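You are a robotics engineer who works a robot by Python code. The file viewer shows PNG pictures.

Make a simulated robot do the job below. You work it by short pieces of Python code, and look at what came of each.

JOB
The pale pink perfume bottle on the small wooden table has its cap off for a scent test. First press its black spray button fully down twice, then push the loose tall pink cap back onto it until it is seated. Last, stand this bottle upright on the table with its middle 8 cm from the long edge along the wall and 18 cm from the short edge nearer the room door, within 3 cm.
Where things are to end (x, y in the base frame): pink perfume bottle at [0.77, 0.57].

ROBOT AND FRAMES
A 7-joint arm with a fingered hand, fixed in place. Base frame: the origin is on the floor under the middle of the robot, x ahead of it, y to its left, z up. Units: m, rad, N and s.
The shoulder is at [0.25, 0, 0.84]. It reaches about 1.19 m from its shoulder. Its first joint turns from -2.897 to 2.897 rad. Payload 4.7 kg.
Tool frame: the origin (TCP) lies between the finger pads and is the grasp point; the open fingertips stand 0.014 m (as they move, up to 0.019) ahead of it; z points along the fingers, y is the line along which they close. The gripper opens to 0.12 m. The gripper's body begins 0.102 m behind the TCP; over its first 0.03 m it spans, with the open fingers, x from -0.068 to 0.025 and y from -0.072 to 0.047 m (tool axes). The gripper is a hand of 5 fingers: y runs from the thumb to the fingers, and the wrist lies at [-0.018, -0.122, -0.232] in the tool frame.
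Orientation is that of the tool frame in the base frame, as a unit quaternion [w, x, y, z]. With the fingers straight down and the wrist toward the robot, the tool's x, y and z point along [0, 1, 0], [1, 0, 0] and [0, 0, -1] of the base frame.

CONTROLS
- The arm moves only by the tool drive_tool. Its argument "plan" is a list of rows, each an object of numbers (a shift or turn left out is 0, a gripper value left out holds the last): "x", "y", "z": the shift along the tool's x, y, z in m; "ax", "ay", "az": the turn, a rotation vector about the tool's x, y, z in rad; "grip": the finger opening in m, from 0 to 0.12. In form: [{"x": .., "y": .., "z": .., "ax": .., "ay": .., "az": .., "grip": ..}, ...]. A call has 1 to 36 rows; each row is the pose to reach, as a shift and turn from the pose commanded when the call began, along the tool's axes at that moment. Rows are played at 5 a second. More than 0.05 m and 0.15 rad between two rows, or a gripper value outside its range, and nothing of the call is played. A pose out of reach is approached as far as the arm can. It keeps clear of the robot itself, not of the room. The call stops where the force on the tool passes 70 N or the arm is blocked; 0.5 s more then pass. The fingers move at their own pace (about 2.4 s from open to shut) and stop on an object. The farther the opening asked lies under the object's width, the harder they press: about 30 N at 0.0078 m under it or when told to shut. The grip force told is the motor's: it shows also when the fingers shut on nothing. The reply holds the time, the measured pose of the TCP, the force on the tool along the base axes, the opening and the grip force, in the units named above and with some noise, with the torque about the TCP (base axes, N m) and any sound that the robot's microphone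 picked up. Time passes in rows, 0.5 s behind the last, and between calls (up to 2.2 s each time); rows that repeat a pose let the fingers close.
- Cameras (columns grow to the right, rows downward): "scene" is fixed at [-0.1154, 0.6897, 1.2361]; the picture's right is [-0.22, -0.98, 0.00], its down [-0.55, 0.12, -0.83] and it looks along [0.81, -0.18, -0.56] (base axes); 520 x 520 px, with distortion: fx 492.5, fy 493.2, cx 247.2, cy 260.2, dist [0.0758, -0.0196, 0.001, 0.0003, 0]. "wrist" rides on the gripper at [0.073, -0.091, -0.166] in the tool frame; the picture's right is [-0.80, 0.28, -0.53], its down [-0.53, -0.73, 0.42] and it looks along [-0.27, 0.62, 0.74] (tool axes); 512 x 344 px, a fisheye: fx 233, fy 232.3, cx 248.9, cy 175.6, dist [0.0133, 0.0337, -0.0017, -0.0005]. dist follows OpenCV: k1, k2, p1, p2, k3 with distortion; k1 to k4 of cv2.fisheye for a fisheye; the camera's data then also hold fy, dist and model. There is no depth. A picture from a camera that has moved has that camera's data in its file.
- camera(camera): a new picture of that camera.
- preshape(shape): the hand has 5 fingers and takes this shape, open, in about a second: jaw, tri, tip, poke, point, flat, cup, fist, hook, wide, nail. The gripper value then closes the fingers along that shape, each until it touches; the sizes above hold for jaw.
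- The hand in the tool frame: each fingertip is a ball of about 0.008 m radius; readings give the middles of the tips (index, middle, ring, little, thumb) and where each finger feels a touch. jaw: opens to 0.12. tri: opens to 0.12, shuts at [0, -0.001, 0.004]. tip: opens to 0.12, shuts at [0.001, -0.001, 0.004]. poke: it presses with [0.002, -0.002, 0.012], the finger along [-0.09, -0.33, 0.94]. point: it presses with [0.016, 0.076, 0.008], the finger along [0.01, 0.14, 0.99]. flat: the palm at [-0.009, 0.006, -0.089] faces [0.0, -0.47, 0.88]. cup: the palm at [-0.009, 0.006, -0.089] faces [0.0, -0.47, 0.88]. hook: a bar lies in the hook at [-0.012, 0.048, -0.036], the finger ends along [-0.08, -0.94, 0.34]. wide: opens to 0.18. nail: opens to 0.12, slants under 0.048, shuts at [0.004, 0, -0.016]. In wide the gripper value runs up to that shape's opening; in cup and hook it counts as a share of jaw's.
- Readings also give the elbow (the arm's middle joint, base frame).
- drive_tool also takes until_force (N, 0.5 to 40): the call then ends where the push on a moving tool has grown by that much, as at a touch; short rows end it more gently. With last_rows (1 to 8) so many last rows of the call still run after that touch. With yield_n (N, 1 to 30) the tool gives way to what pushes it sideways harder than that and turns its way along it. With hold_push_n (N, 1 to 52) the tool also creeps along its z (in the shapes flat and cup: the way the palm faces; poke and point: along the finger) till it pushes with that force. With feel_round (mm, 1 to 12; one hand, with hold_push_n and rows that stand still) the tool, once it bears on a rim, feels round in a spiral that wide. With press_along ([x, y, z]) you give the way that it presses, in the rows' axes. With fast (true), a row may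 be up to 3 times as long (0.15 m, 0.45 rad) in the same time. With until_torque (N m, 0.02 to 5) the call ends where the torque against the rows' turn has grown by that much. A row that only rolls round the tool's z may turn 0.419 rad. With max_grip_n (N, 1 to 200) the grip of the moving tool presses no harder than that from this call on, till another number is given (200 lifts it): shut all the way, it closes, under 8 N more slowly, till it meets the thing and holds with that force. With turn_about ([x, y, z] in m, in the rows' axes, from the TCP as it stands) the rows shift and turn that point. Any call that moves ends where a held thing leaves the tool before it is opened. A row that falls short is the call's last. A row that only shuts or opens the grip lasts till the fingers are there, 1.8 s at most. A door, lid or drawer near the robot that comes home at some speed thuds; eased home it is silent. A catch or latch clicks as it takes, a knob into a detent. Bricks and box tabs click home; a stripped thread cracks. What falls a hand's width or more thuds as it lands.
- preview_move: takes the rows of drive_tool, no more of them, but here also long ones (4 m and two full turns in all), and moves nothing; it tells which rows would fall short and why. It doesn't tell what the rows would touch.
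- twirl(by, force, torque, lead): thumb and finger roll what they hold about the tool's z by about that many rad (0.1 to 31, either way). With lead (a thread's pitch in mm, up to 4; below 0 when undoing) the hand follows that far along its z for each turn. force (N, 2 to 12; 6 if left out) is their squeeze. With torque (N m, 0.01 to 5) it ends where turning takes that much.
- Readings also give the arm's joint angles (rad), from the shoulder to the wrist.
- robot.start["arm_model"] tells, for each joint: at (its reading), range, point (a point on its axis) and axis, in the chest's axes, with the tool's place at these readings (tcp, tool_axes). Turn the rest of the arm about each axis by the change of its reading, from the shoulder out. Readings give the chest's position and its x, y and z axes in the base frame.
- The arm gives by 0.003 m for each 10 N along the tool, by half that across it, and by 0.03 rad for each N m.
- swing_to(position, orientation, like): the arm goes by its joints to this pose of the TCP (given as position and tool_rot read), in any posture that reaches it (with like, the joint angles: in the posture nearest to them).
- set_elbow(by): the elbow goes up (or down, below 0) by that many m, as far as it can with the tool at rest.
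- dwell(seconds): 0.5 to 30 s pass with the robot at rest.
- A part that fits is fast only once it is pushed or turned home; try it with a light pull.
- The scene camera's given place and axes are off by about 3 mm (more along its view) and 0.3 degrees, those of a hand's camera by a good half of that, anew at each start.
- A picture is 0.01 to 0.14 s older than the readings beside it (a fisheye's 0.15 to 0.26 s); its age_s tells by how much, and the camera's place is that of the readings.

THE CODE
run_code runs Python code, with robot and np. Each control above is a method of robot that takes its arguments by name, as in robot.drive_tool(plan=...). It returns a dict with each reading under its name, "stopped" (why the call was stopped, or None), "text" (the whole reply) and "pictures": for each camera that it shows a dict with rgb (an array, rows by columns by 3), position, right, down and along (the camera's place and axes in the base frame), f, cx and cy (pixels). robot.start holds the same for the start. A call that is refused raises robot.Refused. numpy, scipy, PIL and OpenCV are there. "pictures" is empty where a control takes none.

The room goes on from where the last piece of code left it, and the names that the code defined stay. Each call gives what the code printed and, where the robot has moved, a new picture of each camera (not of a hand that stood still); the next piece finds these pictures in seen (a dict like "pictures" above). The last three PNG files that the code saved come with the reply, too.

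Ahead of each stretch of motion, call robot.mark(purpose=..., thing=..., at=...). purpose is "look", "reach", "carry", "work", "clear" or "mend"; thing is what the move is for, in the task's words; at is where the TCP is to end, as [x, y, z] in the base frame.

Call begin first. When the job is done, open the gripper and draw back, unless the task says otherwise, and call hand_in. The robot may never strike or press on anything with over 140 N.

Request:
begin()

```text
The code runs in /workdir/runs/start0.
time: 0.0
position: [0.4459, 0.3815, 0.9576]
tool_rot: [0.001, 0.707, 0.708, -0.001]
contact_force: [0.0, 0.1, 0.9]
ft_torque: [-0.02, -0.03, 0.0]
finger_gap: 0.1198
finger_force: 0.0
shape: jaw
fingertips: [[0.0072, 0.0671, 0.0036], [-0.0135, 0.0688, 0.0051], [-0.0327, 0.0696, 0.0001], [-0.051, 0.067, -0.0226], [-0.0006, -0.0691, 0.0034]]
joint angles: [-1.37, -0.321, 0.279, 2.007, -0.707, 1.14, 1.663]
elbow: [0.2415, -0.0448, 1.3188]
chest position: [0.2493, -0.0007, 0.8396]
chest axes: [[1.0, -0.0002, -0.0001], [0.0002, 1.0, -0.0001], [0.0001, 0.0001, 1.0]]
at 0 s; pictures: scene, wrist
```

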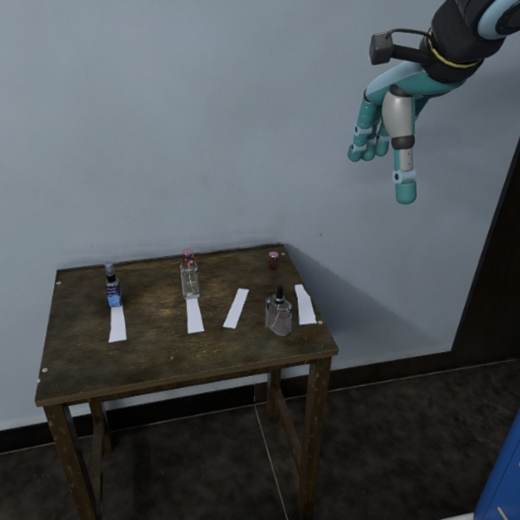

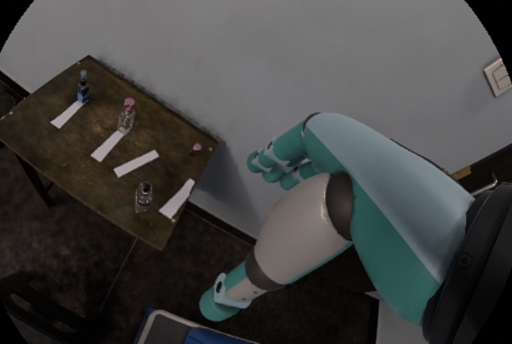

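```python
import numpy as np, cv2
from PIL import Image
S=robot.start
print(S.keys())
for k,v in S['pictures'].items():
    print(k,{a:(b if a!='rgb' else b.shape) for a,b in v.items()})
print(S['arm_model'])
def crop(p,box,sc,name):
    im=Image.fromarray(p['rgb']).crop(box)
    im=im.resize((int(im.width*sc),int(im.height*sc)),Image.LANCZOS)
    a=(np.asarray(im)/255.)**0.7*255
    Image.fromarray(a.astype(np.uint8)).save(name)
crop(S['pictures']['scene'],(20,225,360,425),4,'a.png')
crop(S['pictures']['scene'],(230,235,340,355),9,'b.png')
crop(S['pictures']['wrist'],(0,45,240,265),5,'c.png')
```

```text
dict_keys(['stopped', 'text', 'time', 'position', 'tool_rot', 'contact_force', 'ft_torque', 'finger_gap', 'finger_force', 'shape', 'fingertips', 'joint angles', 'elbow', 'chest position', 'chest axes', 'pictures', 'arm_model'])
scene {'position': array([-0.1154,  0.6897,  1.2361]), 'right': array([-0.2193, -0.9757,  0.    ]), 'down': array([-0.5459,  0.1227, -0.8288]), 'along': array([ 0.8087, -0.1818, -0.5595]), 'f': 492.5, 'cx': 247.2, 'cy': 260.2, 'fy': 493.2, 'dist': array([ 0.0758, -0.0196,  0.001 ,  0.0003,  0.    ]), 'model': 'radial', 'age_s': 0.104, 'rgb': (520, 520, 3)}
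wrist {'position': array([0.3564, 0.4543, 1.1232]), 'right': array([ 0.2791, -0.8041,  0.525 ]), 'down': array([-0.7332, -0.5314, -0.4243]), 'along': array([ 0.6201, -0.2666, -0.7378]), 'f': 233.0, 'cx': 248.9, 'cy': 175.6, 'fy': 232.3, 'dist': array([ 0.0133,  0.0337, -0.0017, -0.0005]), 'model': 'fisheye', 'age_s': 0.222, 'rgb': (344, 512, 3)}
{'at': [-1.36991, -0.32097, 0.27978, 2.00695, -0.70651, 1.13953, 1.66417], 'range': [[-2.86234, 2.86234], [-1.46608, 2.05949], [-0.45379, 1.65806], [0.03491, 2.56563], [-2.86234, 2.86234], [-2.00713, 2.00713], [-3.00197, 3.00197]], 'point': [[-0.0001, 0.0, -0.1599], [-0.0001, -0.0001, 0.0001], [-0.0154, -0.0755, 0.2314], [-0.009, -0.0437, 0.4768], [0.0198, 0.0975, 0.4628], [0.0739, 0.3634, 0.3497], [0.1161, 0.3634, 0.2938]], 'axis': [[0.0001, 0.0001, -1.0], [-0.9799, 0.1995, -0.0001], [-0.9799, 0.1995, -0.0001], [-0.9799, 0.1995, -0.0001], [0.1842, 0.9045, -0.3847], [-0.7952, -0.0929, -0.5992], [0.6018, -0.0002, -0.7986]], 'slides': [False, False, False, False, False, False, False], 'tcp': [0.1964, 0.3813, 0.1174], 'tool_axes': [[0.0003, 1.0, 0.0], [1.0, -0.0003, 0.0], [0.0, 0.0, -1.0]]}
at 0 s; pictures: a.png, b.png, c.png
```

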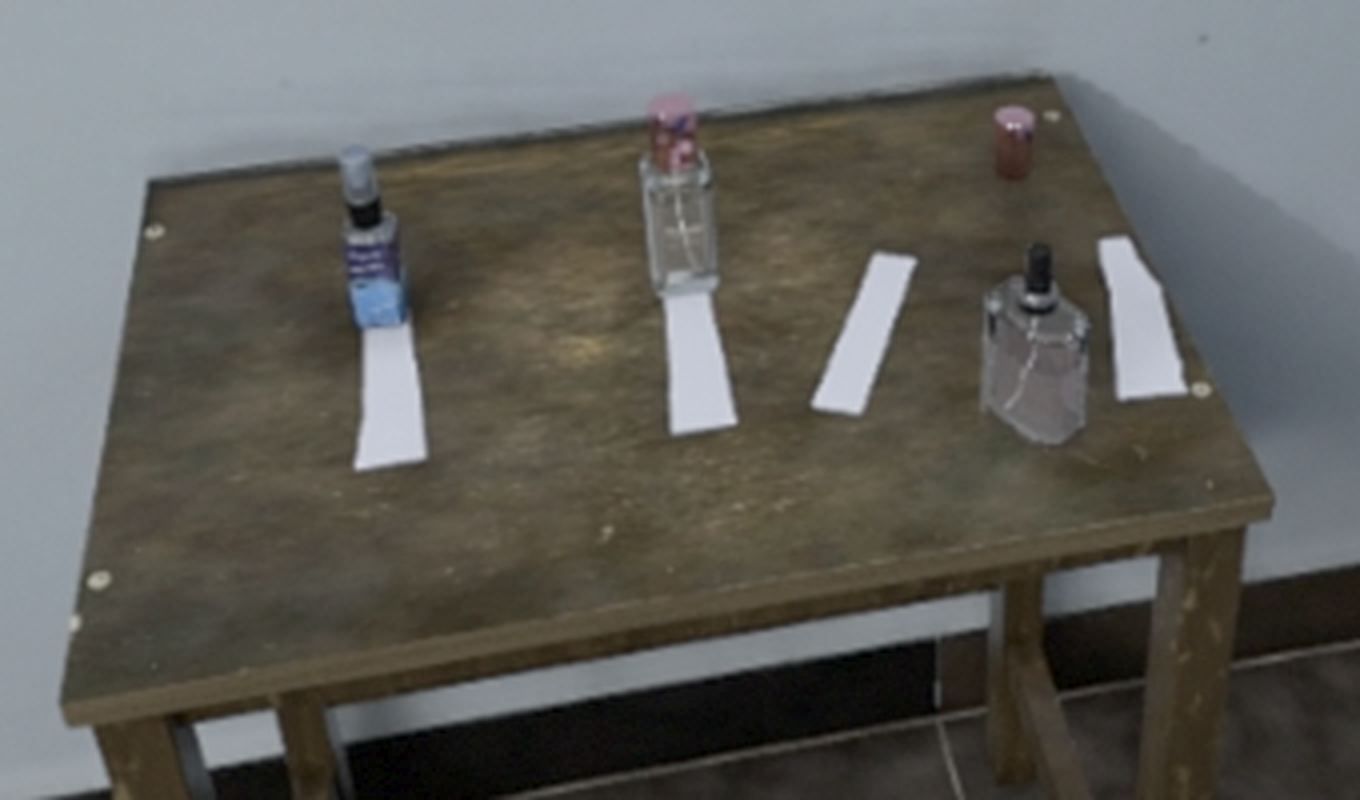

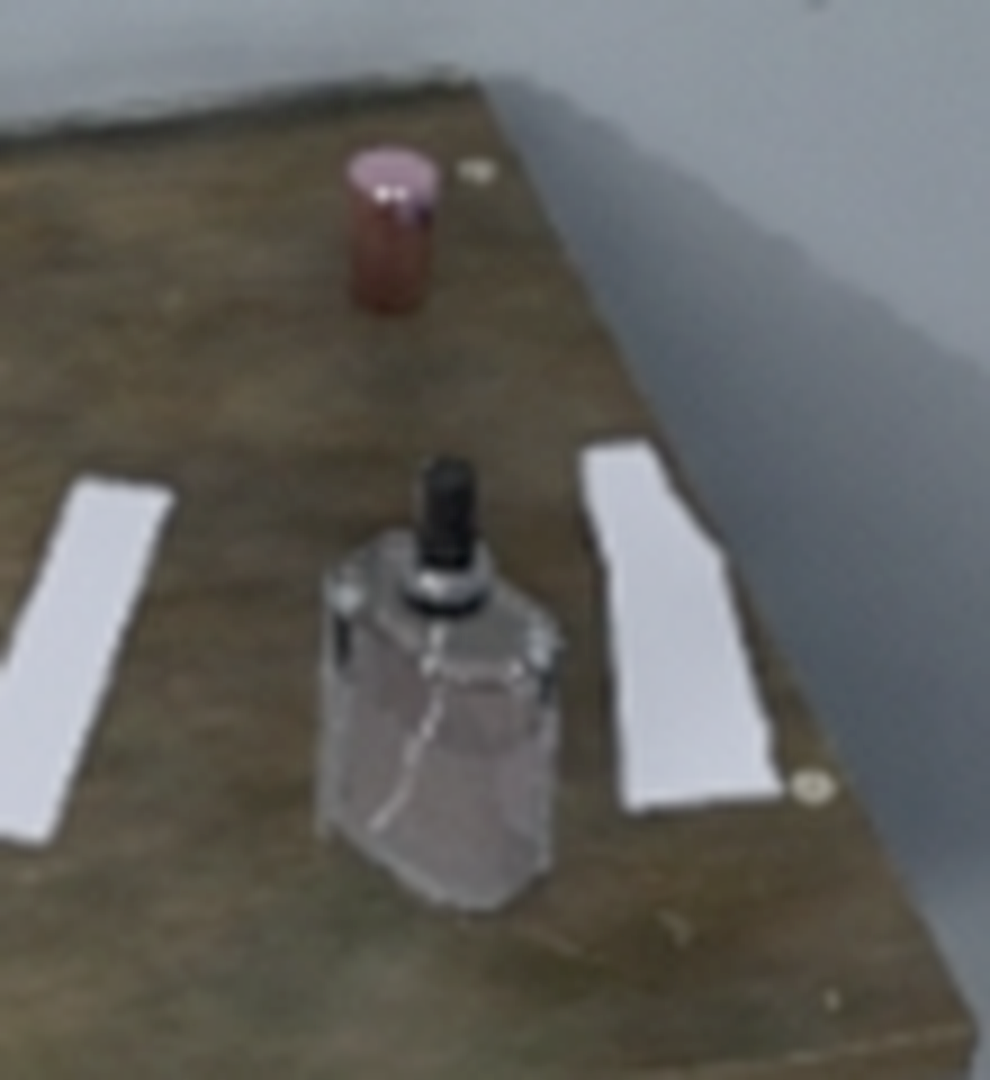

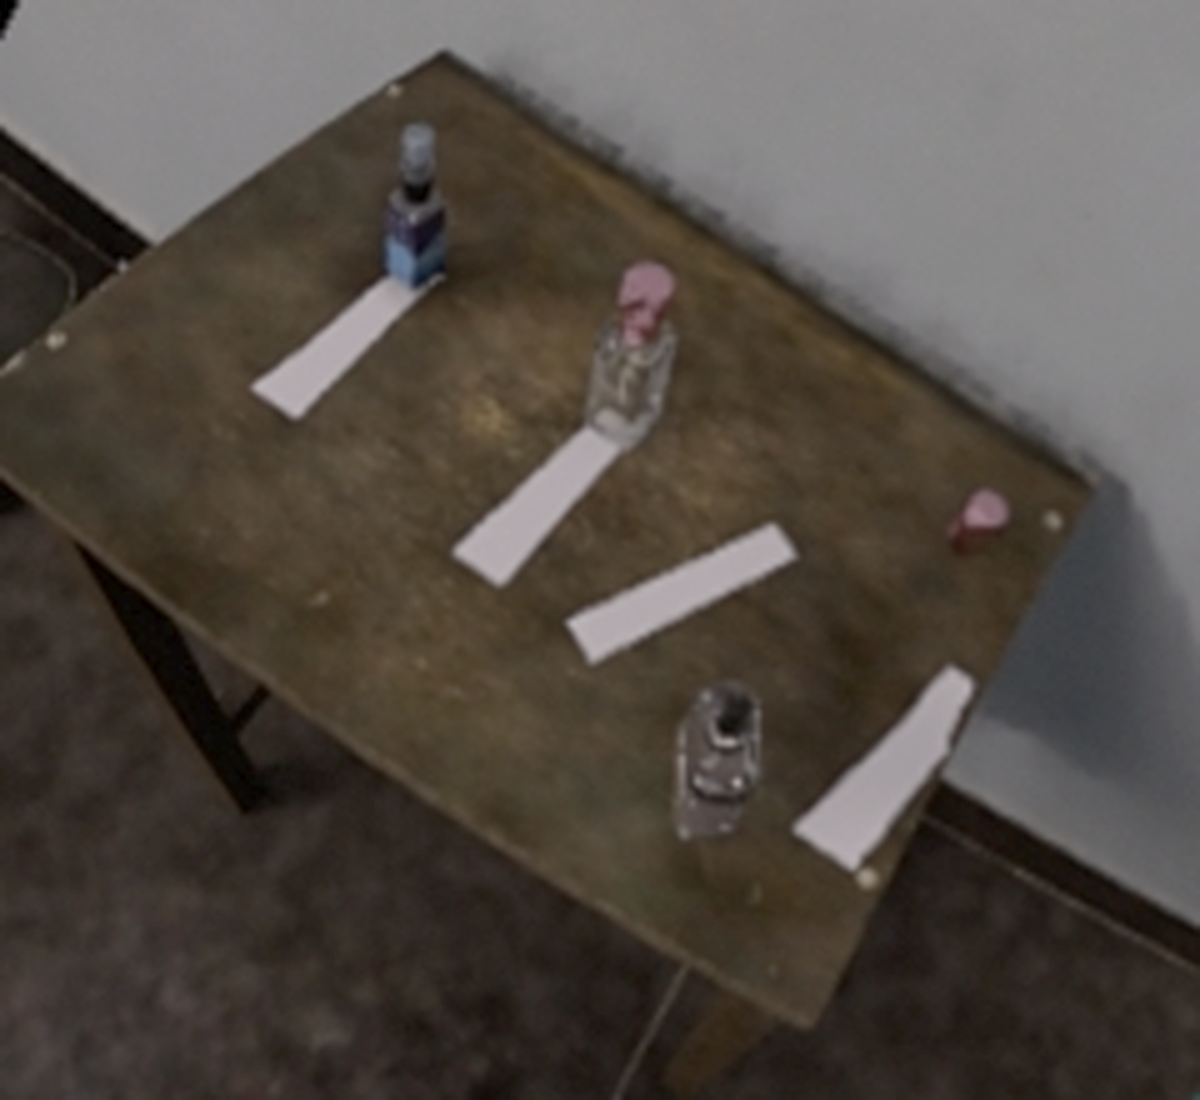

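```python
from scipy.spatial.transform import Rotation as Rot
from scipy.optimize import least_squares
np.set_printoptions(precision=4,suppress=True,linewidth=150)
def Kof(p): return np.array([[p['f'],0,p['cx']],[0,p['fy'],p['cy']],[0,0,1.]])
def Rof(p): return np.stack([p['right'],p['down'],p['along']],1)
def ray(p,uv):
    a=np.array(uv,float).reshape(1,1,2)
    if p['model']=='fisheye': n=cv2.fisheye.undistortPoints(a,Kof(p),np.array(p['dist'],float))
    else: n=cv2.undistortPoints(a,Kof(p),np.array(p['dist'],float))
    d=Rof(p)@np.array([*n.ravel(),1.]); return np.array(p['position']),d/np.linalg.norm(d)
def proj(p,X):
    X=np.atleast_2d(np.array(X,float)); c=(X-p['position'])@Rof(p)
    if p['model']=='fisheye':
        r=np.hypot(c[:,0],c[:,1]); th=np.arctan2(r,c[:,2]); k=p['dist']
        td=th*(1+k[0]*th**2+k[1]*th**4+k[2]*th**6+k[3]*th**8)
        return np.stack([p['f']*td*c[:,0]/r+p['cx'],p['fy']*td*c[:,1]/r+p['cy']],1)
    return cv2.projectPoints(c.reshape(-1,1,3),np.zeros(3),np.zeros(3),Kof(p),np.array(p['dist'],float))[0].reshape(-1,2)
def tri(*obs):
    A=np.zeros((3,3));b=np.zeros(3);rs=[]
    for p,uv in obs:
        o,d=ray(p,uv);M=np.eye(3)-np.outer(d,d);A+=M;b+=M@o;rs.append((o,M))
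    X=np.linalg.solve(A,b)
    return X,[round(float(np.linalg.norm(M@(X-o))),4) for o,M in rs]
def onz(p,uv,z):
    o,d=ray(p,uv);return o+d*(z-o[2])/d[2]
def uc(uv,box,sc): return (box[0]+uv[0]/sc-0.5,box[1]+uv[1]/sc-0.5)
s0=S['pictures']['scene'];w0=S['pictures']['wrist']
A=lambda uv:(s0,uc(uv,(20,225),4)); B=lambda uv:(s0,uc(uv,(230,235),9)); C=lambda uv:(w0,uc(uv,(0,45),5))
pts={'screwBR':(B((476,170)),C((1052,520))),'screwFR':(B((812,787)),C((867,878))),'screwBL':(A((153,232)),C((394,91))),'screwFL':(A((98,580)),C((56,340))),
'cBL':(A((149,181)),C((445,52))),'cBR':(B((478,85)),C((1092,485))),'cFR':(A((1273,497)),C((812,1022))),
'captop':(B((392,172)),C((987,509))),'btn':(B((448,470)),C((736,712))),'pink2top':(A((672,108)),C((648,284))),'bluetop':(A((355,155)),C((418,135))),
'p1':(A((811,407)),C((567,624))),'p2':(A((862,415)),C((592,663))),'p3':(A((917,258)),C((798,555))),'p4':(A((875,253)),C((777,523))),'p5':(A((670,435)),C((453,552))),'p6':(A((737,424)),C((502,587)))}
for k,v in pts.items(): print(k,*tri(*v))
```

```text
screwBR [0.7758 0.4098 0.6273] [0.002, 0.002]
screwFR [0.5454 0.403  0.6188] [0.002, 0.002]
screwBL [0.7808 0.8912 0.6201] [0.0001, 0.0001]
screwFL [0.5365 0.8921 0.6173] [0.0007, 0.0007]
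cBL [0.8303 0.8975 0.6191] [0.0003, 0.0003]
cBR [0.812  0.3997 0.6295] [0.0029, 0.0029]
cFR [0.4746 0.395  0.6154] [0.0024, 0.0024]
captop [0.73   0.4445 0.6609] [0.0016, 0.0016]
btn [0.5366 0.4866 0.7216] [0.0004, 0.0004]
pink2top [0.6784 0.6287 0.7254] [0.0013, 0.0013]
bluetop [0.685  0.7757 0.7158] [0.0009, 0.0009]
p1 [0.5729 0.5835 0.6191] [0.0009, 0.0009]
p2 [0.5631 0.562  0.619 ] [0.0018, 0.0018]
p3 [0.6696 0.5118 0.6229] [0.002, 0.002]
p4 [0.6803 0.531  0.621 ] [0.0014, 0.0014]
p5 [0.5712 0.6497 0.6168] [0.001, 0.001]
p6 [0.5698 0.619  0.6187] [0.0012, 0.0012]
at 0 s; pictures: none, as the robot has not moved
```

```python
def q2R(q): return Rot.from_quat([q[1],q[2],q[3],q[0]]).as_matrix()
def avgpic(cam,n=6):
    ps=[robot.camera(camera=cam)['pictures'][cam] for _ in range(n)]
    p=dict(ps[0]); p['rgb']=np.mean([q['rgb'].astype(float) for q in ps],0)
    for k in ['position','right','down','along']: p[k]=np.mean([q[k] for q in ps],0)
    p['sd']=[np.std([q[k] for q in ps],0) for k in ['position','along']]
    return p
def crop(p,box,sc,name=None,g=0.7,pts=None,lines=None):
    a=np.asarray(p['rgb'],np.float32)[box[1]:box[3],box[0]:box[2]]
    a=cv2.resize(a,None,fx=sc,fy=sc,interpolation=cv2.INTER_CUBIC)
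    a=(np.clip(a/255.,0,1)**g*255).astype(np.uint8).copy()
    f=lambda uv:(int(round((uv[0]+.5-box[0])*sc)),int(round((uv[1]+.5-box[1])*sc)))
    if pts is not None:
        for uv in proj(p,pts): cv2.circle(a,f(uv),2,(255,0,0),-1)
    if lines is not None:
        for L in lines: cv2.polylines(a,[np.array([f(uv) for uv in proj(p,L)],np.int32)],False,(0,255,0),1)
    if name: Image.fromarray(a).save(name)
    return a
sA=avgpic('scene',10); wA=avgpic('wrist',10)
print(sA['sd'],wA['sd'],wA['position'],wA['along'])
crop(sA,(250,275,310,345),14,'a.png'); crop(wA,(120,170,170,225),18,'b.png')
R0=np.array([[0,1,0],[1,0,0],[0,0,-1.]])
cmd={'p':np.array(S['position']),'R':q2R(S['tool_rot'])}
def rows_for(poses):
    out=[]
    for P in poses:
        p,R=P[0],P[1]
        d=cmd['R'].T@(np.array(p)-cmd['p']); r=Rot.from_matrix(cmd['R'].T@R).as_rotvec()
        row=dict(x=float(d[0]),y=float(d[1]),z=float(d[2]),ax=float(r[0]),ay=float(r[1]),az=float(r[2]))
        if len(P)>2 and P[2] is not None: row['grip']=float(P[2])
        out.append(row)
    return out
fd=np.array([-0.09,-0.33,0.94]);fd/=np.linalg.norm(fd)
ax=np.cross(fd,[0,0,1.]);Rtilt=Rot.from_rotvec(ax/np.linalg.norm(ax)*np.arccos(fd[2])).as_matrix()
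Rz=lambda deg:Rot.from_euler('z',deg,degrees=True).as_matrix()
for yaw in [0,20,40]:
    Rp=Rz(yaw)@R0@Rtilt; print(Rp@fd)
    print(robot.preview_move(plan=rows_for([([0.54,0.487,0.79],Rp),([0.54,0.487,0.72],Rp)]))['text'])
```

```text
[array([0., 0., 0.]), array([0., 0., 0.])] [array([0., 0., 0.]), array([0., 0., 0.])] [0.3564 0.4543 1.1232] [ 0.6201 -0.2666 -0.7378]
[ 0.  0. -1.]
every row is in reach
fingertips at the last pose, as now bent (base frame): [[0.606, 0.493, 0.739], [0.607, 0.474, 0.736], [0.606, 0.453, 0.74], [0.597, 0.433, 0.758], [0.477, 0.489, 0.694]]
[ 0.  0. -1.]
every row is in reach
fingertips at the last pose, as now bent (base frame): [[0.6, 0.515, 0.739], [0.607, 0.497, 0.737], [0.614, 0.478, 0.74], [0.612, 0.456, 0.758], [0.48, 0.467, 0.694]]
[ 0.  0. -1.]
every row is in reach
fingertips at the last pose, as now bent (base frame): [[0.587, 0.534, 0.739], [0.6, 0.519, 0.737], [0.613, 0.503, 0.74], [0.619, 0.482, 0.758], [0.491, 0.447, 0.694]]
at 0 s; pictures: scene, wrist, a.png, b.png
```

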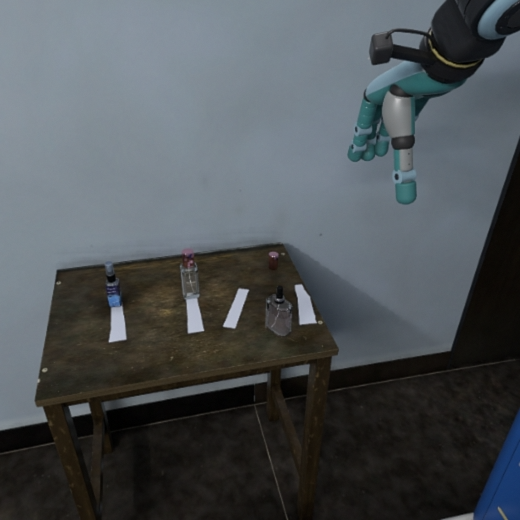

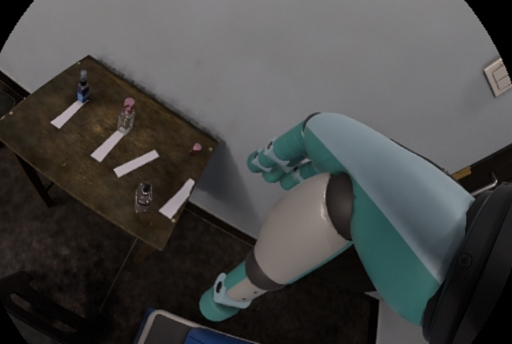

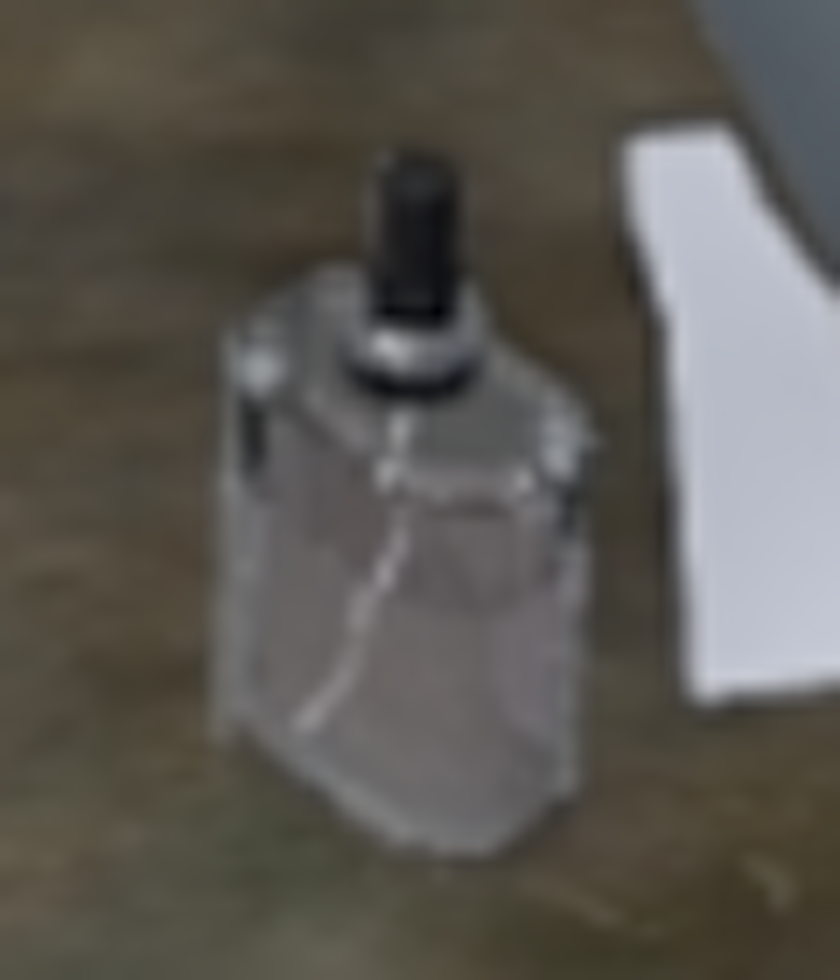

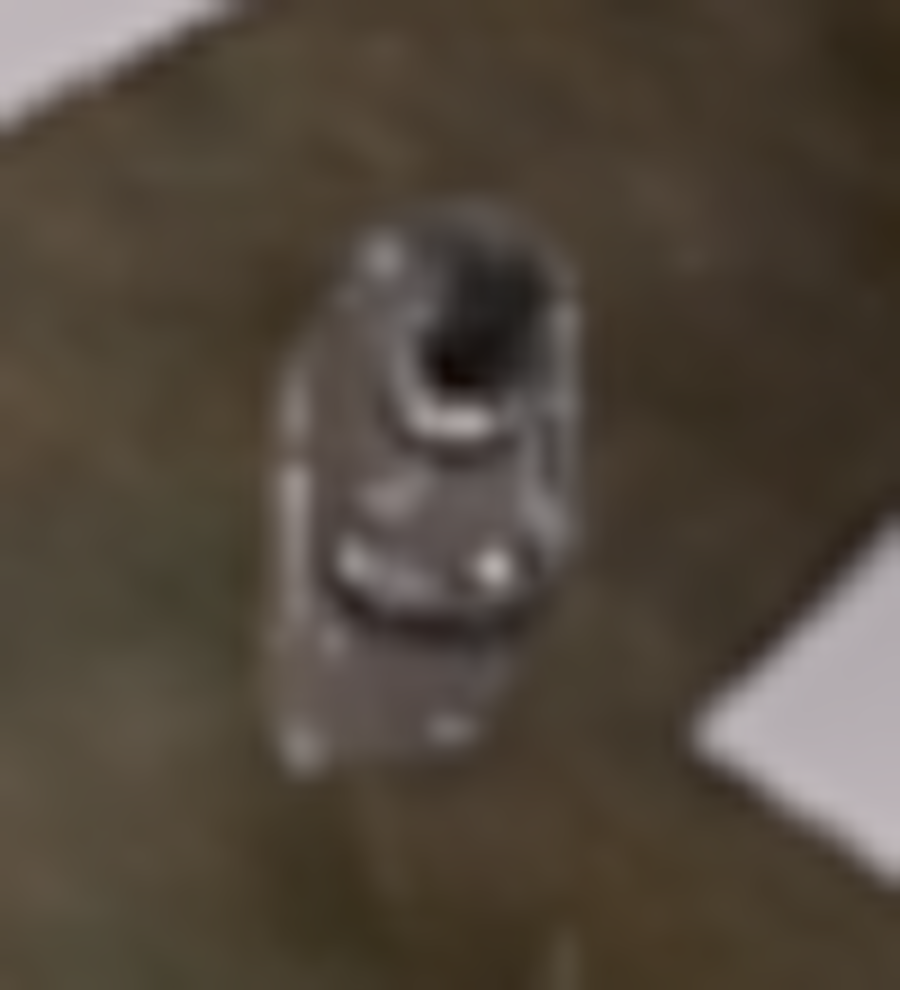

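```python
from scipy.spatial.transform import Slerp
from scipy.interpolate import CubicSpline
log=[]
def show(r):
    print({k:r[k] for k in r if k not in('text','pictures','chest position','chest axes','arm_model')})
def drive(poses,**kw):
    r=robot.drive_tool(plan=rows_for(poses),**kw)
    log.append(r)
    if r['stopped'] is None:
        cmd['p']=np.array(poses[-1][0],float);cmd['R']=np.array(poses[-1][1])
    else:
        cmd['p']=np.array(r['position']);cmd['R']=q2R(r['tool_rot'])
    print(r['text']); return r
def path(pts,R1=None,g0=None,g1=None,step=0.04,rstep=0.12,rspan=(0,1),gspan=(0,1),nmin=2):
    """smooth path from the commanded pose through Bezier control points pts"""
    P=np.array([cmd['p']]+[np.array(p,float) for p in pts]); Ra=cmd['R']; R1=Ra if R1 is None else R1
    def bez(t):
        Q=P.copy()
        while len(Q)>1: Q=Q[:-1]*(1-t)+Q[1:]*t
        return Q[0]
    T=np.linspace(0,1,400); X=np.array([bez(t) for t in T]); L=np.r_[0,np.cumsum(np.linalg.norm(np.diff(X,axis=0),axis=1))]
    rv=Rot.from_matrix(Ra.T@R1).as_rotvec()
    sm=lambda u:(lambda v:v*v*(3-2*v))(np.clip(u,0,1))
    for n in range(nmin,37):
        out=[]
        for i in range(1,n+1):
            u=i/n; s=sm(u); p=bez(np.interp(s*L[-1],L,T)) if L[-1]>1e-9 else P[-1]
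            R=Ra@Rot.from_rotvec(rv*sm((u-rspan[0])/(rspan[1]-rspan[0]))).as_matrix()
            g=None if g1 is None else (g1 if g0 is None else g0+(g1-g0)*np.clip((u-gspan[0])/(gspan[1]-gspan[0]),0,1))
            out.append((p,R,g))
        al=[(cmd['p'],Ra)]+out
        if all(np.linalg.norm(b[0]-a[0])<=step and Rot.from_matrix(a[1].T@b[1]).magnitude()<=rstep for a,b in zip(al,al[1:])): return out
    raise Exception('too long')
Rp=Rz(20)@R0@Rtilt; tipo=np.array([0.002,-0.002,0.012])
tgt=np.array([0.539,0.487,0.772])-Rp@tipo
robot.mark(purpose='reach',thing='black spray button',at=[float(x) for x in tgt])
r=robot.preshape(shape='poke'); print(r['text'])
r=drive(path([tgt+[0,0,0.09],tgt],Rp))
```

```text
time: 1.6
position: [0.4457, 0.3815, 0.9577]
tool_rot: [0.001, 0.707, 0.708, -0.001]
contact_force: [-0.3, -0.6, 0.1]
ft_torque: [0.02, 0.02, 0.0]
finger_gap: 0.0
finger_force: 0.1
shape: poke
fingertips: [[0.0025, 0.005, 0.0056], [-0.0112, -0.0041, -0.0542], [-0.0297, -0.0091, -0.0625], [-0.0449, -0.0104, -0.0677], [0.013, 0.0004, -0.0444]]
joint angles: [-1.37, -0.321, 0.279, 2.007, -0.707, 1.14, 1.665]
elbow: [0.2415, -0.0448, 1.3188]
chest position: [0.2493, -0.0006, 0.8396]
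chest axes: [[1.0, 0.0, -0.0001], [0.0, 1.0, -0.0001], [0.0001, 0.0001, 1.0]]
time: 4.1
position: [0.538, 0.4855, 0.7837]
tool_rot: [0.057, 0.565, 0.807, 0.164]
contact_force: [-0.5, 0.1, 0.6]
ft_torque: [0.0, 0.0, -0.01]
finger_gap: 0.0
finger_force: 0.1
shape: poke
fingertips: [[0.0031, 0.0008, 0.0043], [-0.0101, -0.0046, -0.0561], [-0.0295, -0.0092, -0.0663], [-0.0441, -0.0098, -0.0723], [0.0068, -0.0028, -0.0493]]
joint angles: [-1.267, -0.257, 0.771, 1.941, -1.702, 0.677, 2.402]
elbow: [0.2787, 0.0877, 1.2682]
joints allow a turn about the tool's z of: [1.745, -0.698]
chest position: [0.2493, -0.0006, 0.8396]
chest axes: [[1.0, 0.0, -0.0001], [0.0, 1.0, -0.0001], [0.0001, 0.0001, 1.0]]
at 4 s; pictures: scene, wrist
```

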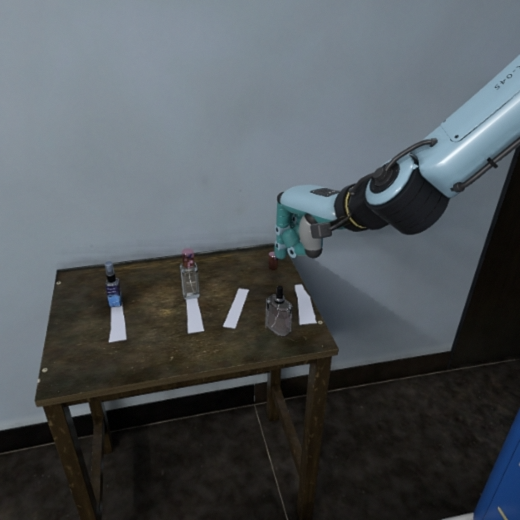

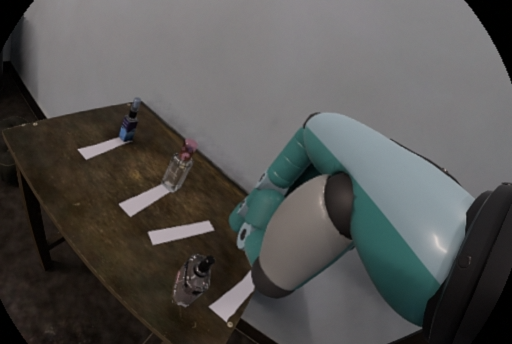

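```python
sB=avgpic('scene',6); wB=avgpic('wrist',8)
print(wB['position'],wB['along'])
r=robot.camera(camera='wrist'); show(r)
crop(sB,(245,215,325,345),9,'a.png'); crop(wB,(160,240,230,315),14,'b.png'); crop(wB,(0,85,280,344),5,'c.png')
```

```text
[0.3856 0.4903 0.9165] [ 0.8538  0.0907 -0.5126]
{'stopped': None, 'taken': ''}
at 4 s; pictures: a.png, b.png, c.png
```

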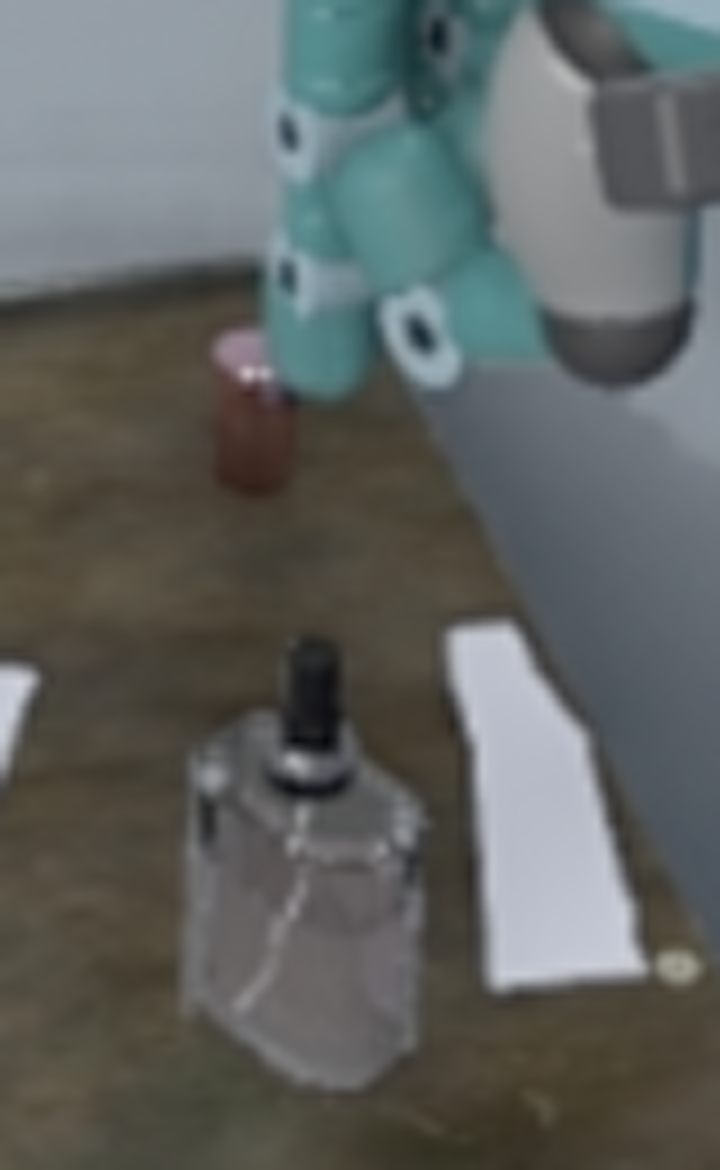

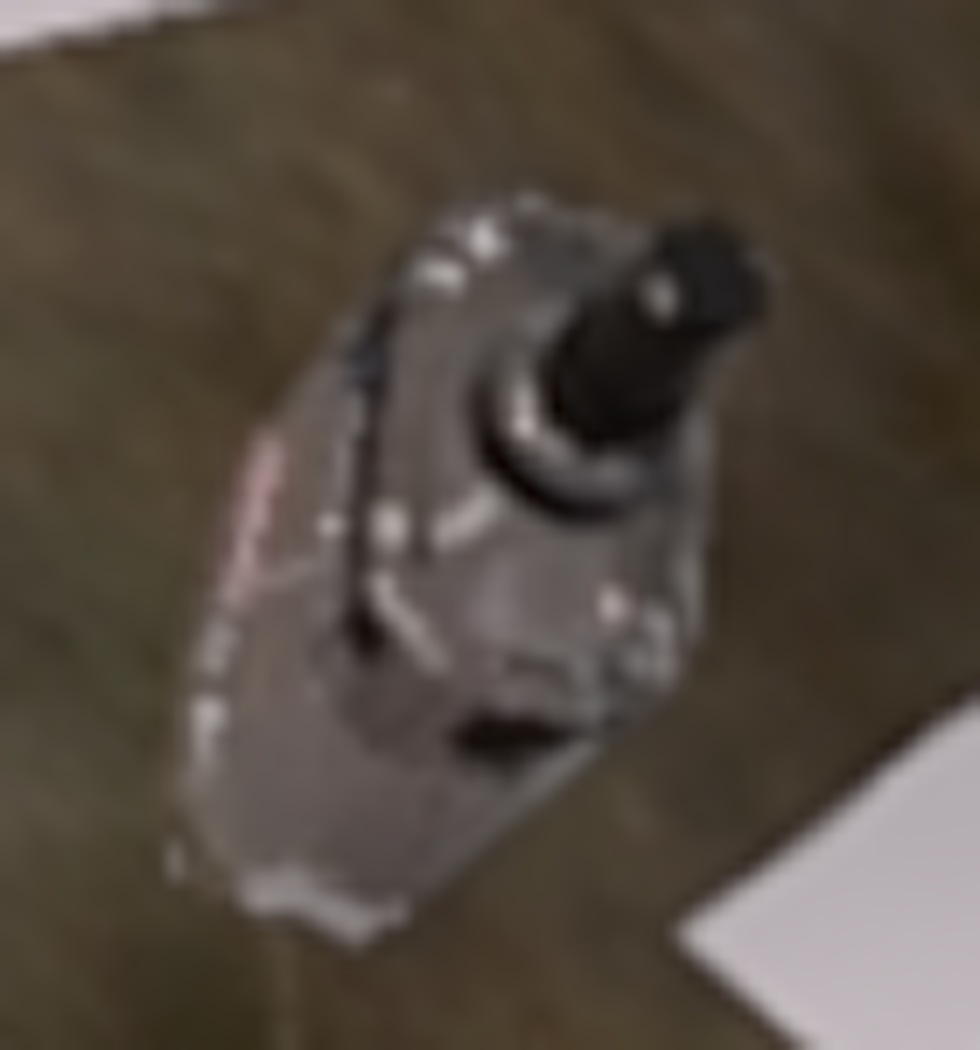

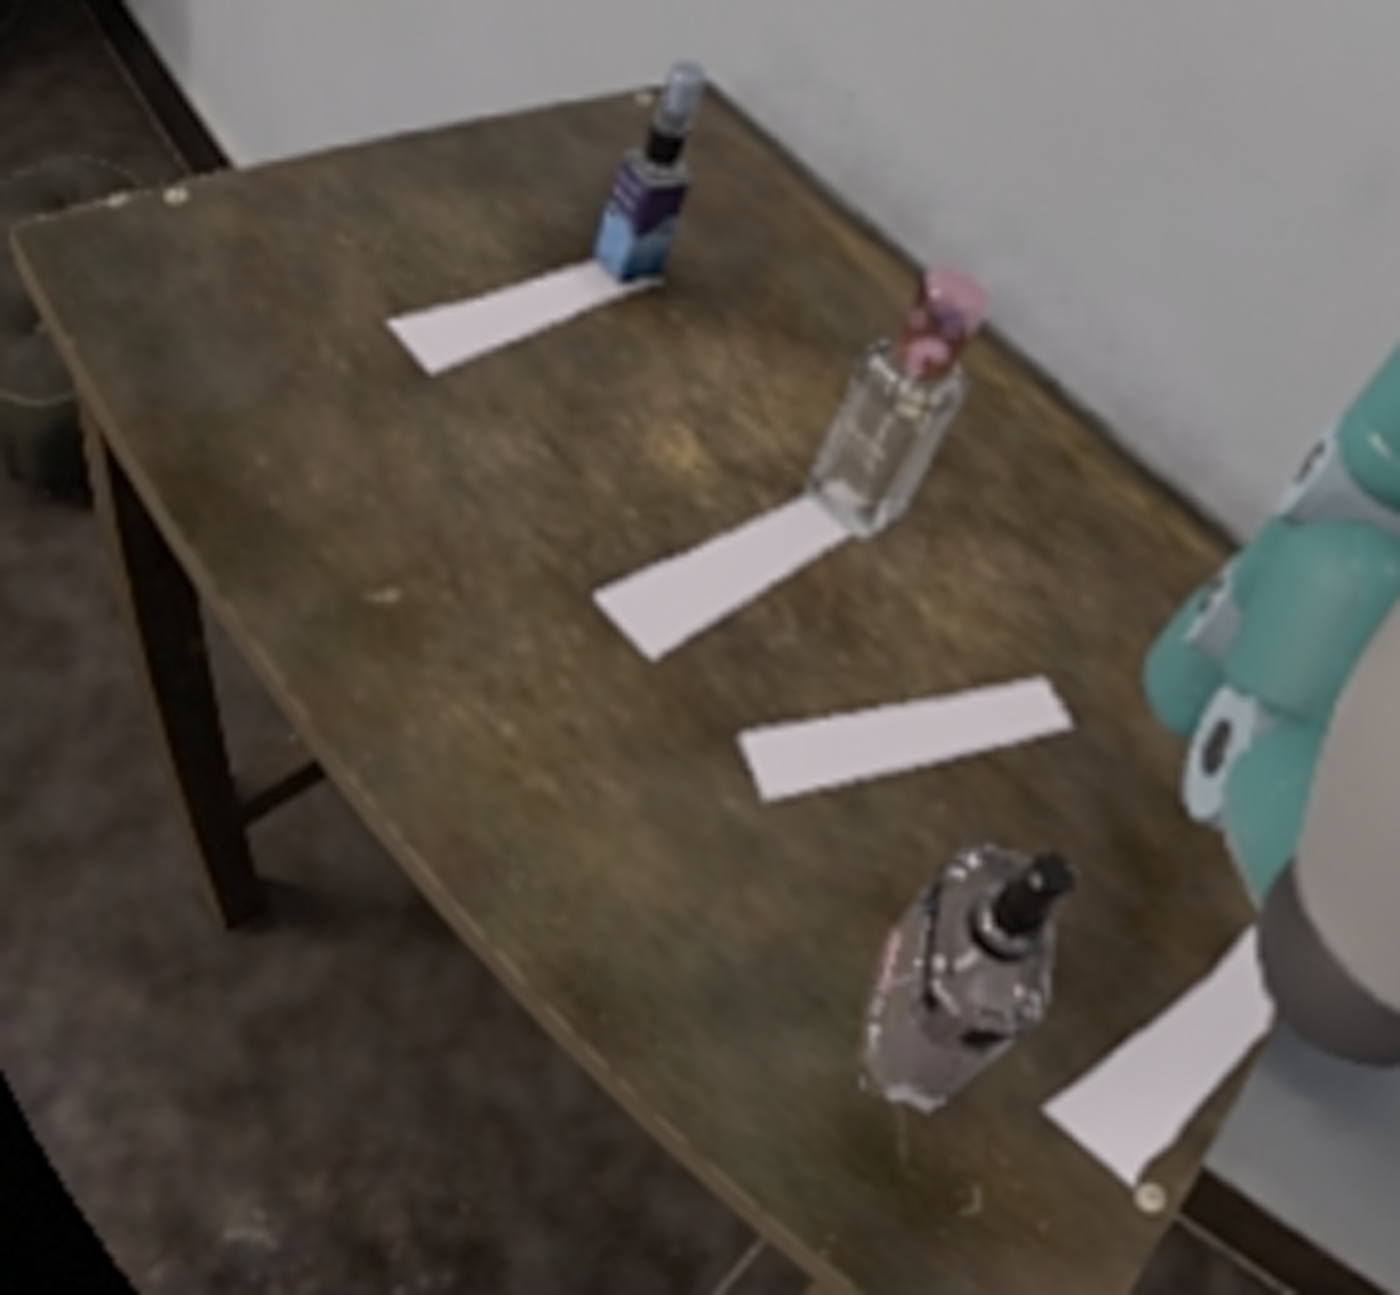

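```python
D=lambda uv:(wB,uc(uv,(0,85),5)); E=lambda uv:(wB,uc(uv,(160,240),14))
def tool_of(p):
    return p['tcp'],p['Rt']
# tool poses of the wrist views
camoff=np.array([0.073,-0.091,-0.166])
Rc_t=q2R(S['tool_rot']).T@Rof(w0)
print(Rc_t, q2R(S['tool_rot']).T@(w0['position']-S['position']))
print(q2R(log[-1]['tool_rot']).T@Rof(wB), q2R(log[-1]['tool_rot']).T@(wB['position']-log[-1]['position']))
def ortho(p,z,x0=0.45,x1=0.87,y0=0.37,y1=0.92,res=0.0005):
    xs=np.arange(x1,x0,-res);ys=np.arange(y1,y0,-res)
    Xg,Yg=np.meshgrid(xs,ys,indexing='ij')
    uv=proj(p,np.stack([Xg.ravel(),Yg.ravel(),np.full(Xg.size,z)],1)).astype(np.float32).reshape(*Xg.shape,2)
    return cv2.remap(np.asarray(p['rgb'],np.float32),uv[...,0],uv[...,1],cv2.INTER_CUBIC)
obs={'screwFR':[B((812,787)),C((867,878)),D((1150,1197))],'screwBL':[A((153,232)),C((394,91)),D((644,98))],'screwFL':[A((98,580)),C((56,340)),D((177,195))],
'screwBR':[B((476,170)),C((1052,520))],
'p1':[A((811,407)),C((567,624)),D((738,736))],'p2':[A((862,415)),C((592,663)),D((765,802))],'p3':[A((917,258)),C((798,555)),D((1074,724))],'p4':[A((875,253)),C((777,523)),D((1046,676))],
'p5':[A((670,435)),C((453,552)),D((593,597))],'p6':[A((737,424)),C((502,587)),D((654,662))],'p7':[A((355,470)),C((251,388)),D((387,323))],'p8':[A((427,459)),C((297,419)),D((433,375))],
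'p9':[B((626,812)),C((793,829)),D((1043,1109))],'p10':[B((783,795)),C((853,872)),D((1134,1186))],
'btn':[(sA,uc((420,180),(250,275),14)),(wA,uc((497,290),(120,170),18)),E((718,272))]}
for k,v in obs.items(): print(k,*tri(*v),'| wrist only',*(tri(*v[1:]) if len(v)>2 else ()))
ims=[ortho(p,0.615).mean(2) for p in (sA,wA,wB)]
Image.fromarray(np.clip(np.stack([i/np.percentile(i,99) for i in ims],2)*255,0,255).astype(np.uint8)).save('a.png')
```

```text
[[-0.806  -0.5292 -0.2654]
 [ 0.278  -0.7339  0.6197]
 [-0.5227  0.4258  0.7386]] [ 0.0725 -0.0894 -0.1658]
[[-0.8033 -0.5325 -0.2669]
 [ 0.2788 -0.7321  0.6215]
 [-0.5263  0.4248  0.7365]] [ 0.071  -0.0909 -0.1661]
screwFR [0.5443 0.404  0.6188] [0.0026, 0.0021, 0.0024] | wrist only [0.5506 0.4028 0.6053] [0.0011, 0.0011]
screwBL [0.7822 0.8922 0.6168] [0.002, 0.0014, 0.0031] | wrist only [0.7943 0.9053 0.6039] [0.0002, 0.0002]
screwFL [0.5369 0.8924 0.6154] [0.0006, 0.0017, 0.0019] | wrist only [0.5412 0.9042 0.6044] [0.0004, 0.0004]
screwBR [0.7758 0.4098 0.6273] [0.002, 0.002] | wrist only
p1 [0.5722 0.5831 0.6183] [0.0006, 0.0018, 0.0021] | wrist only [0.5832 0.5893 0.5968] [0.0007, 0.0007]
p2 [0.5621 0.5618 0.6188] [0.0011, 0.0027, 0.002] | wrist only [0.5754 0.5684 0.5921] [0.001, 0.001]
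p3 [0.6685 0.5121 0.6217] [0.0019, 0.0031, 0.0031] | wrist only [0.6854 0.5152 0.5998] [0.001, 0.001]
p4 [0.6793 0.5313 0.6197] [0.0016, 0.0026, 0.0031] | wrist only [0.696  0.5351 0.5983] [0.0005, 0.0005]
p5 [0.5709 0.6494 0.6155] [0.0006, 0.0021, 0.0022] | wrist only [0.5823 0.6598 0.5927] [0.0003, 0.0003]
p6 [0.5696 0.6186 0.6174] [0.0006, 0.0022, 0.0021] | wrist only [0.5813 0.6275 0.5943] [0.0007, 0.0007]
p7 [0.5783 0.7893 0.6165] [0.0009, 0.0021, 0.0024] | wrist only [0.5869 0.8032 0.5994] [0.0001, 0.0001]
p8 [0.5798 0.7584 0.6157] [0.0007, 0.0023, 0.0021] | wrist only [0.5889 0.7714 0.5983] [0.0001, 0.0001]
p9 [0.5463 0.4437 0.6183] [0.0023, 0.0026, 0.0019] | wrist only [0.5529 0.4436 0.6045] [0.0014, 0.0014]
p10 [0.5435 0.4104 0.6189] [0.0024, 0.0022, 0.0015] | wrist only [0.5472 0.4103 0.6115] [0.0012, 0.0012]
btn [0.5391 0.4864 0.718 ] [0.0013, 0.0023, 0.0017] | wrist only [0.545  0.4874 0.7083] [0.0014, 0.0014]
at 4 s; pictures: a.png
```

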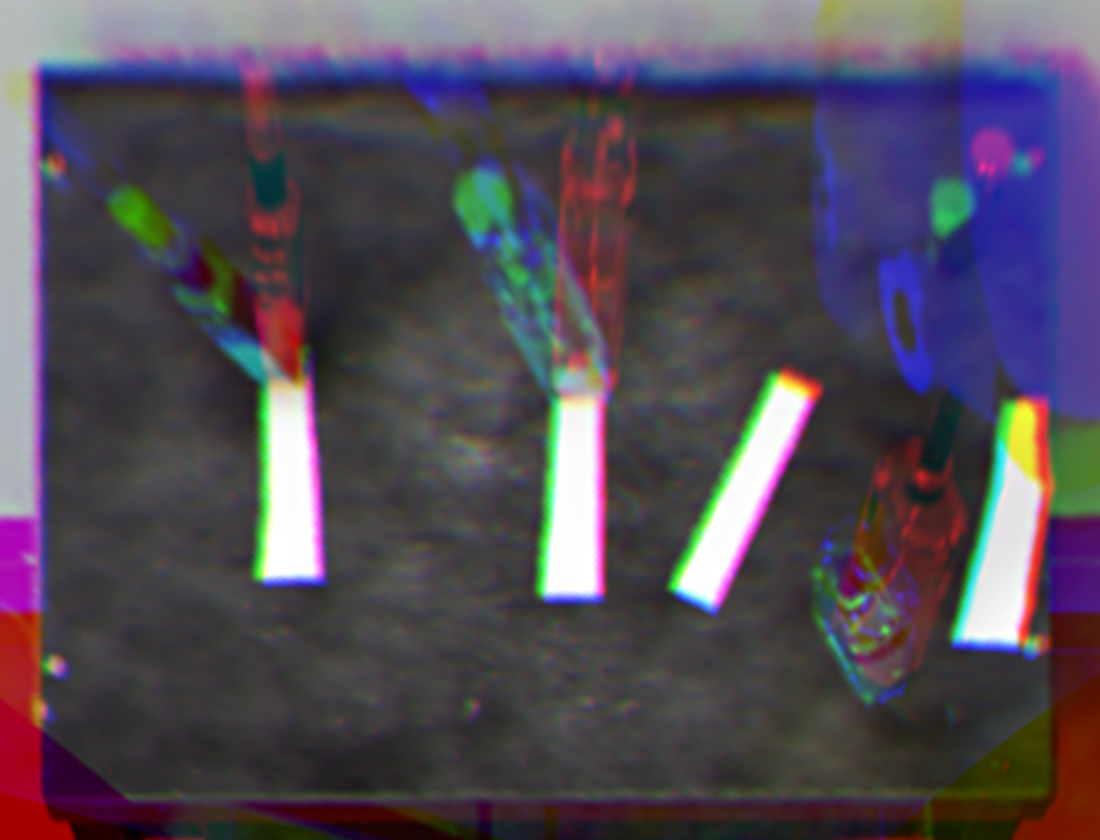

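```python
tc_t=q2R(S['tool_rot']).T@(w0['position']-S['position'])
def toolpose(p):
    Rt=Rof(p)@Rc_t.T; u,_,vt=np.linalg.svd(Rt); Rt=u@vt
    return p['position']-Rt@tc_t,Rt
print(toolpose(wB)[0],cmd['p'],Rot.from_matrix(toolpose(wB)[1].T@cmd['R']).as_rotvec())
def corr(p,x):
    q=dict(p); e=x[6:12] if p['model']=='fisheye' else x[0:6]
    R=Rof(p); q['position']=p['position']+R@e[:3]; R2=R@Rot.from_rotvec(e[3:]).as_matrix()
    q['right'],q['down'],q['along']=R2.T; return q
def bundle(obs,plane,extra=None,sig=0.35,verbose=True):
    names=list(obs); X0=np.concatenate([tri(*obs[k])[0] for k in names])
    def res(v):
        x=v[:12];h=v[12];X=v[13:].reshape(-1,3);out=[]
        cache={}
        for k,P in zip(names,X):
            for p,uv in obs[k]:
                if id(p) not in cache: cache[id(p)]=corr(p,x)
                out+=list((proj(cache[id(p)],P)[0]-uv)/sig)
            if k in plane: out.append((P[2]-h)/0.0007)
        out+=list(x/np.array([.003,.003,.005,.005,.005,.005,.0017,.0017,.0025,.003,.003,.003]))
        if extra: out+=list(extra(x,h,dict(zip(names,X))))
        return np.array(out)
    s=least_squares(res,np.r_[np.zeros(12),0.61,X0],x_scale=0.001,loss='soft_l1',f_scale=1.5)
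    cov=np.linalg.inv(s.jac.T@s.jac); sd=np.sqrt(np.diag(cov))
    X=dict(zip(names,s.x[13:].reshape(-1,3)))
    if verbose:
        print('cost',s.cost,'n',len(s.fun)-len(s.x),'x',s.x[:12],'h',s.x[12],sd[12])
        for i,k in enumerate(names): print(k,X[k],sd[13+3*i:16+3*i],[np.round(proj(corr(p,s.x[:12]),X[k])[0]-uv,1).tolist() for p,uv in obs[k]])
    return s.x[:12],s.x[12],X
plane=[k for k in obs if k!='btn']
xc,h,X=bundle(obs,plane)
def circ(c,r,R=np.eye(3),n=40):
    t=np.linspace(0,2*np.pi,n); return np.array(c)+r*(np.outer(np.cos(t),R[:,0])+np.outer(np.sin(t),R[:,1]))
def ball(p,c,r):
    d=np.array(c)-p['position'];d/=np.linalg.norm(d);a=np.cross(d,[0,0,1.]);a/=np.linalg.norm(a);return circ(c,r,np.stack([a,np.cross(d,a),d],1))
tp,Rt=toolpose(wB); ft=tp+Rt@np.array(log[-1]['fingertips'][0]); print('tip',ft)
for p,box,sc,nm in ((sB,(262,235,302,310),14,'a.png'),(wB,(185,195,260,290),11,'b.png')):
    q=corr(p,xc); crop(q,box,sc,nm,lines=[ball(q,ft,0.008),circ(X['btn'],0.005)])
q=corr(sA,xc); crop(q,(335,115,430,215),10,'c.png',lines=[ball(q,S['position']+q2R(S['tool_rot'])@np.array(f),0.008) for f in S['fingertips']])
```

```text
[0.5375 0.4833 0.7838] [0.5381 0.4834 0.7838] [0.0006 0.0006 0.0017]
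cost 9.952177128027369 n 56 x [ 0.0003 -0.0002  0.0026 -0.006  -0.004  -0.0004  0.0001  0.0001  0.0036 -0.0019  0.002  -0.0017] h 0.6046933027471763 0.001942646219778521
screwFR [0.5522 0.4013 0.6048] [0.0016 0.0019 0.002 ] [[0.0, 0.2], [-0.2, -0.0], [0.2, -0.1]]
screwBL [0.7926 0.8987 0.6047] [0.0025 0.0029 0.002 ] [[0.1, 0.1], [-0.1, -0.2], [0.0, 0.1]]
screwFL [0.5423 0.8978 0.6048] [0.0014 0.0026 0.002 ] [[-0.0, -0.0], [-0.0, -0.2], [-0.1, 0.3]]
screwBR [0.7958 0.4062 0.6048] [0.0024 0.0023 0.0021] [[-0.1, 0.1], [0.1, 0.1]]
p1 [0.5804 0.5846 0.6047] [0.0015 0.0018 0.002 ] [[0.3, 0.2], [-0.0, -0.2], [-0.0, -0.1]]
p2 [0.5702 0.5628 0.6048] [0.0015 0.0018 0.002 ] [[-0.1, 0.0], [0.0, 0.2], [0.1, -0.1]]
p3 [0.6817 0.512  0.6049] [0.0019 0.002  0.0021] [[-0.4, 0.1], [0.0, 0.2], [0.3, 0.1]]
p4 [0.6911 0.5318 0.6047] [0.0019 0.002  0.0021] [[-0.1, 0.0], [-0.3, 0.0], [0.3, 0.1]]
p5 [0.5774 0.6517 0.6042] [0.0015 0.0019 0.002 ] [[0.3, -0.2], [-0.1, 0.0], [-0.1, -0.2]]
p6 [0.5772 0.6207 0.6046] [0.0015 0.0019 0.002 ] [[0.1, -0.0], [0.1, -0.0], [-0.1, -0.1]]
p7 [0.585  0.7939 0.6049] [0.0015 0.0023 0.002 ] [[-0.1, 0.1], [0.1, -0.0], [0.0, 0.1]]
p8 [0.5863 0.7622 0.6046] [0.0015 0.0022 0.002 ] [[-0.1, -0.2], [0.1, 0.0], [-0.2, 0.1]]
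p9 [0.5539 0.4419 0.6046] [0.0016 0.0018 0.002 ] [[-0.0, -0.1], [-0.1, 0.2], [0.1, -0.1]]
p10 [0.5516 0.4076 0.6047] [0.0016 0.0019 0.002 ] [[0.2, -0.0], [0.2, 0.0], [-0.2, -0.1]]
btn [0.5474 0.4856 0.706 ] [0.0018 0.0017 0.0021] [[0.0, -0.2], [0.3, 0.0], [-0.3, 0.0]]
tip [0.5383 0.4872 0.7803]
at 4 s; pictures: a.png, b.png, c.png
```

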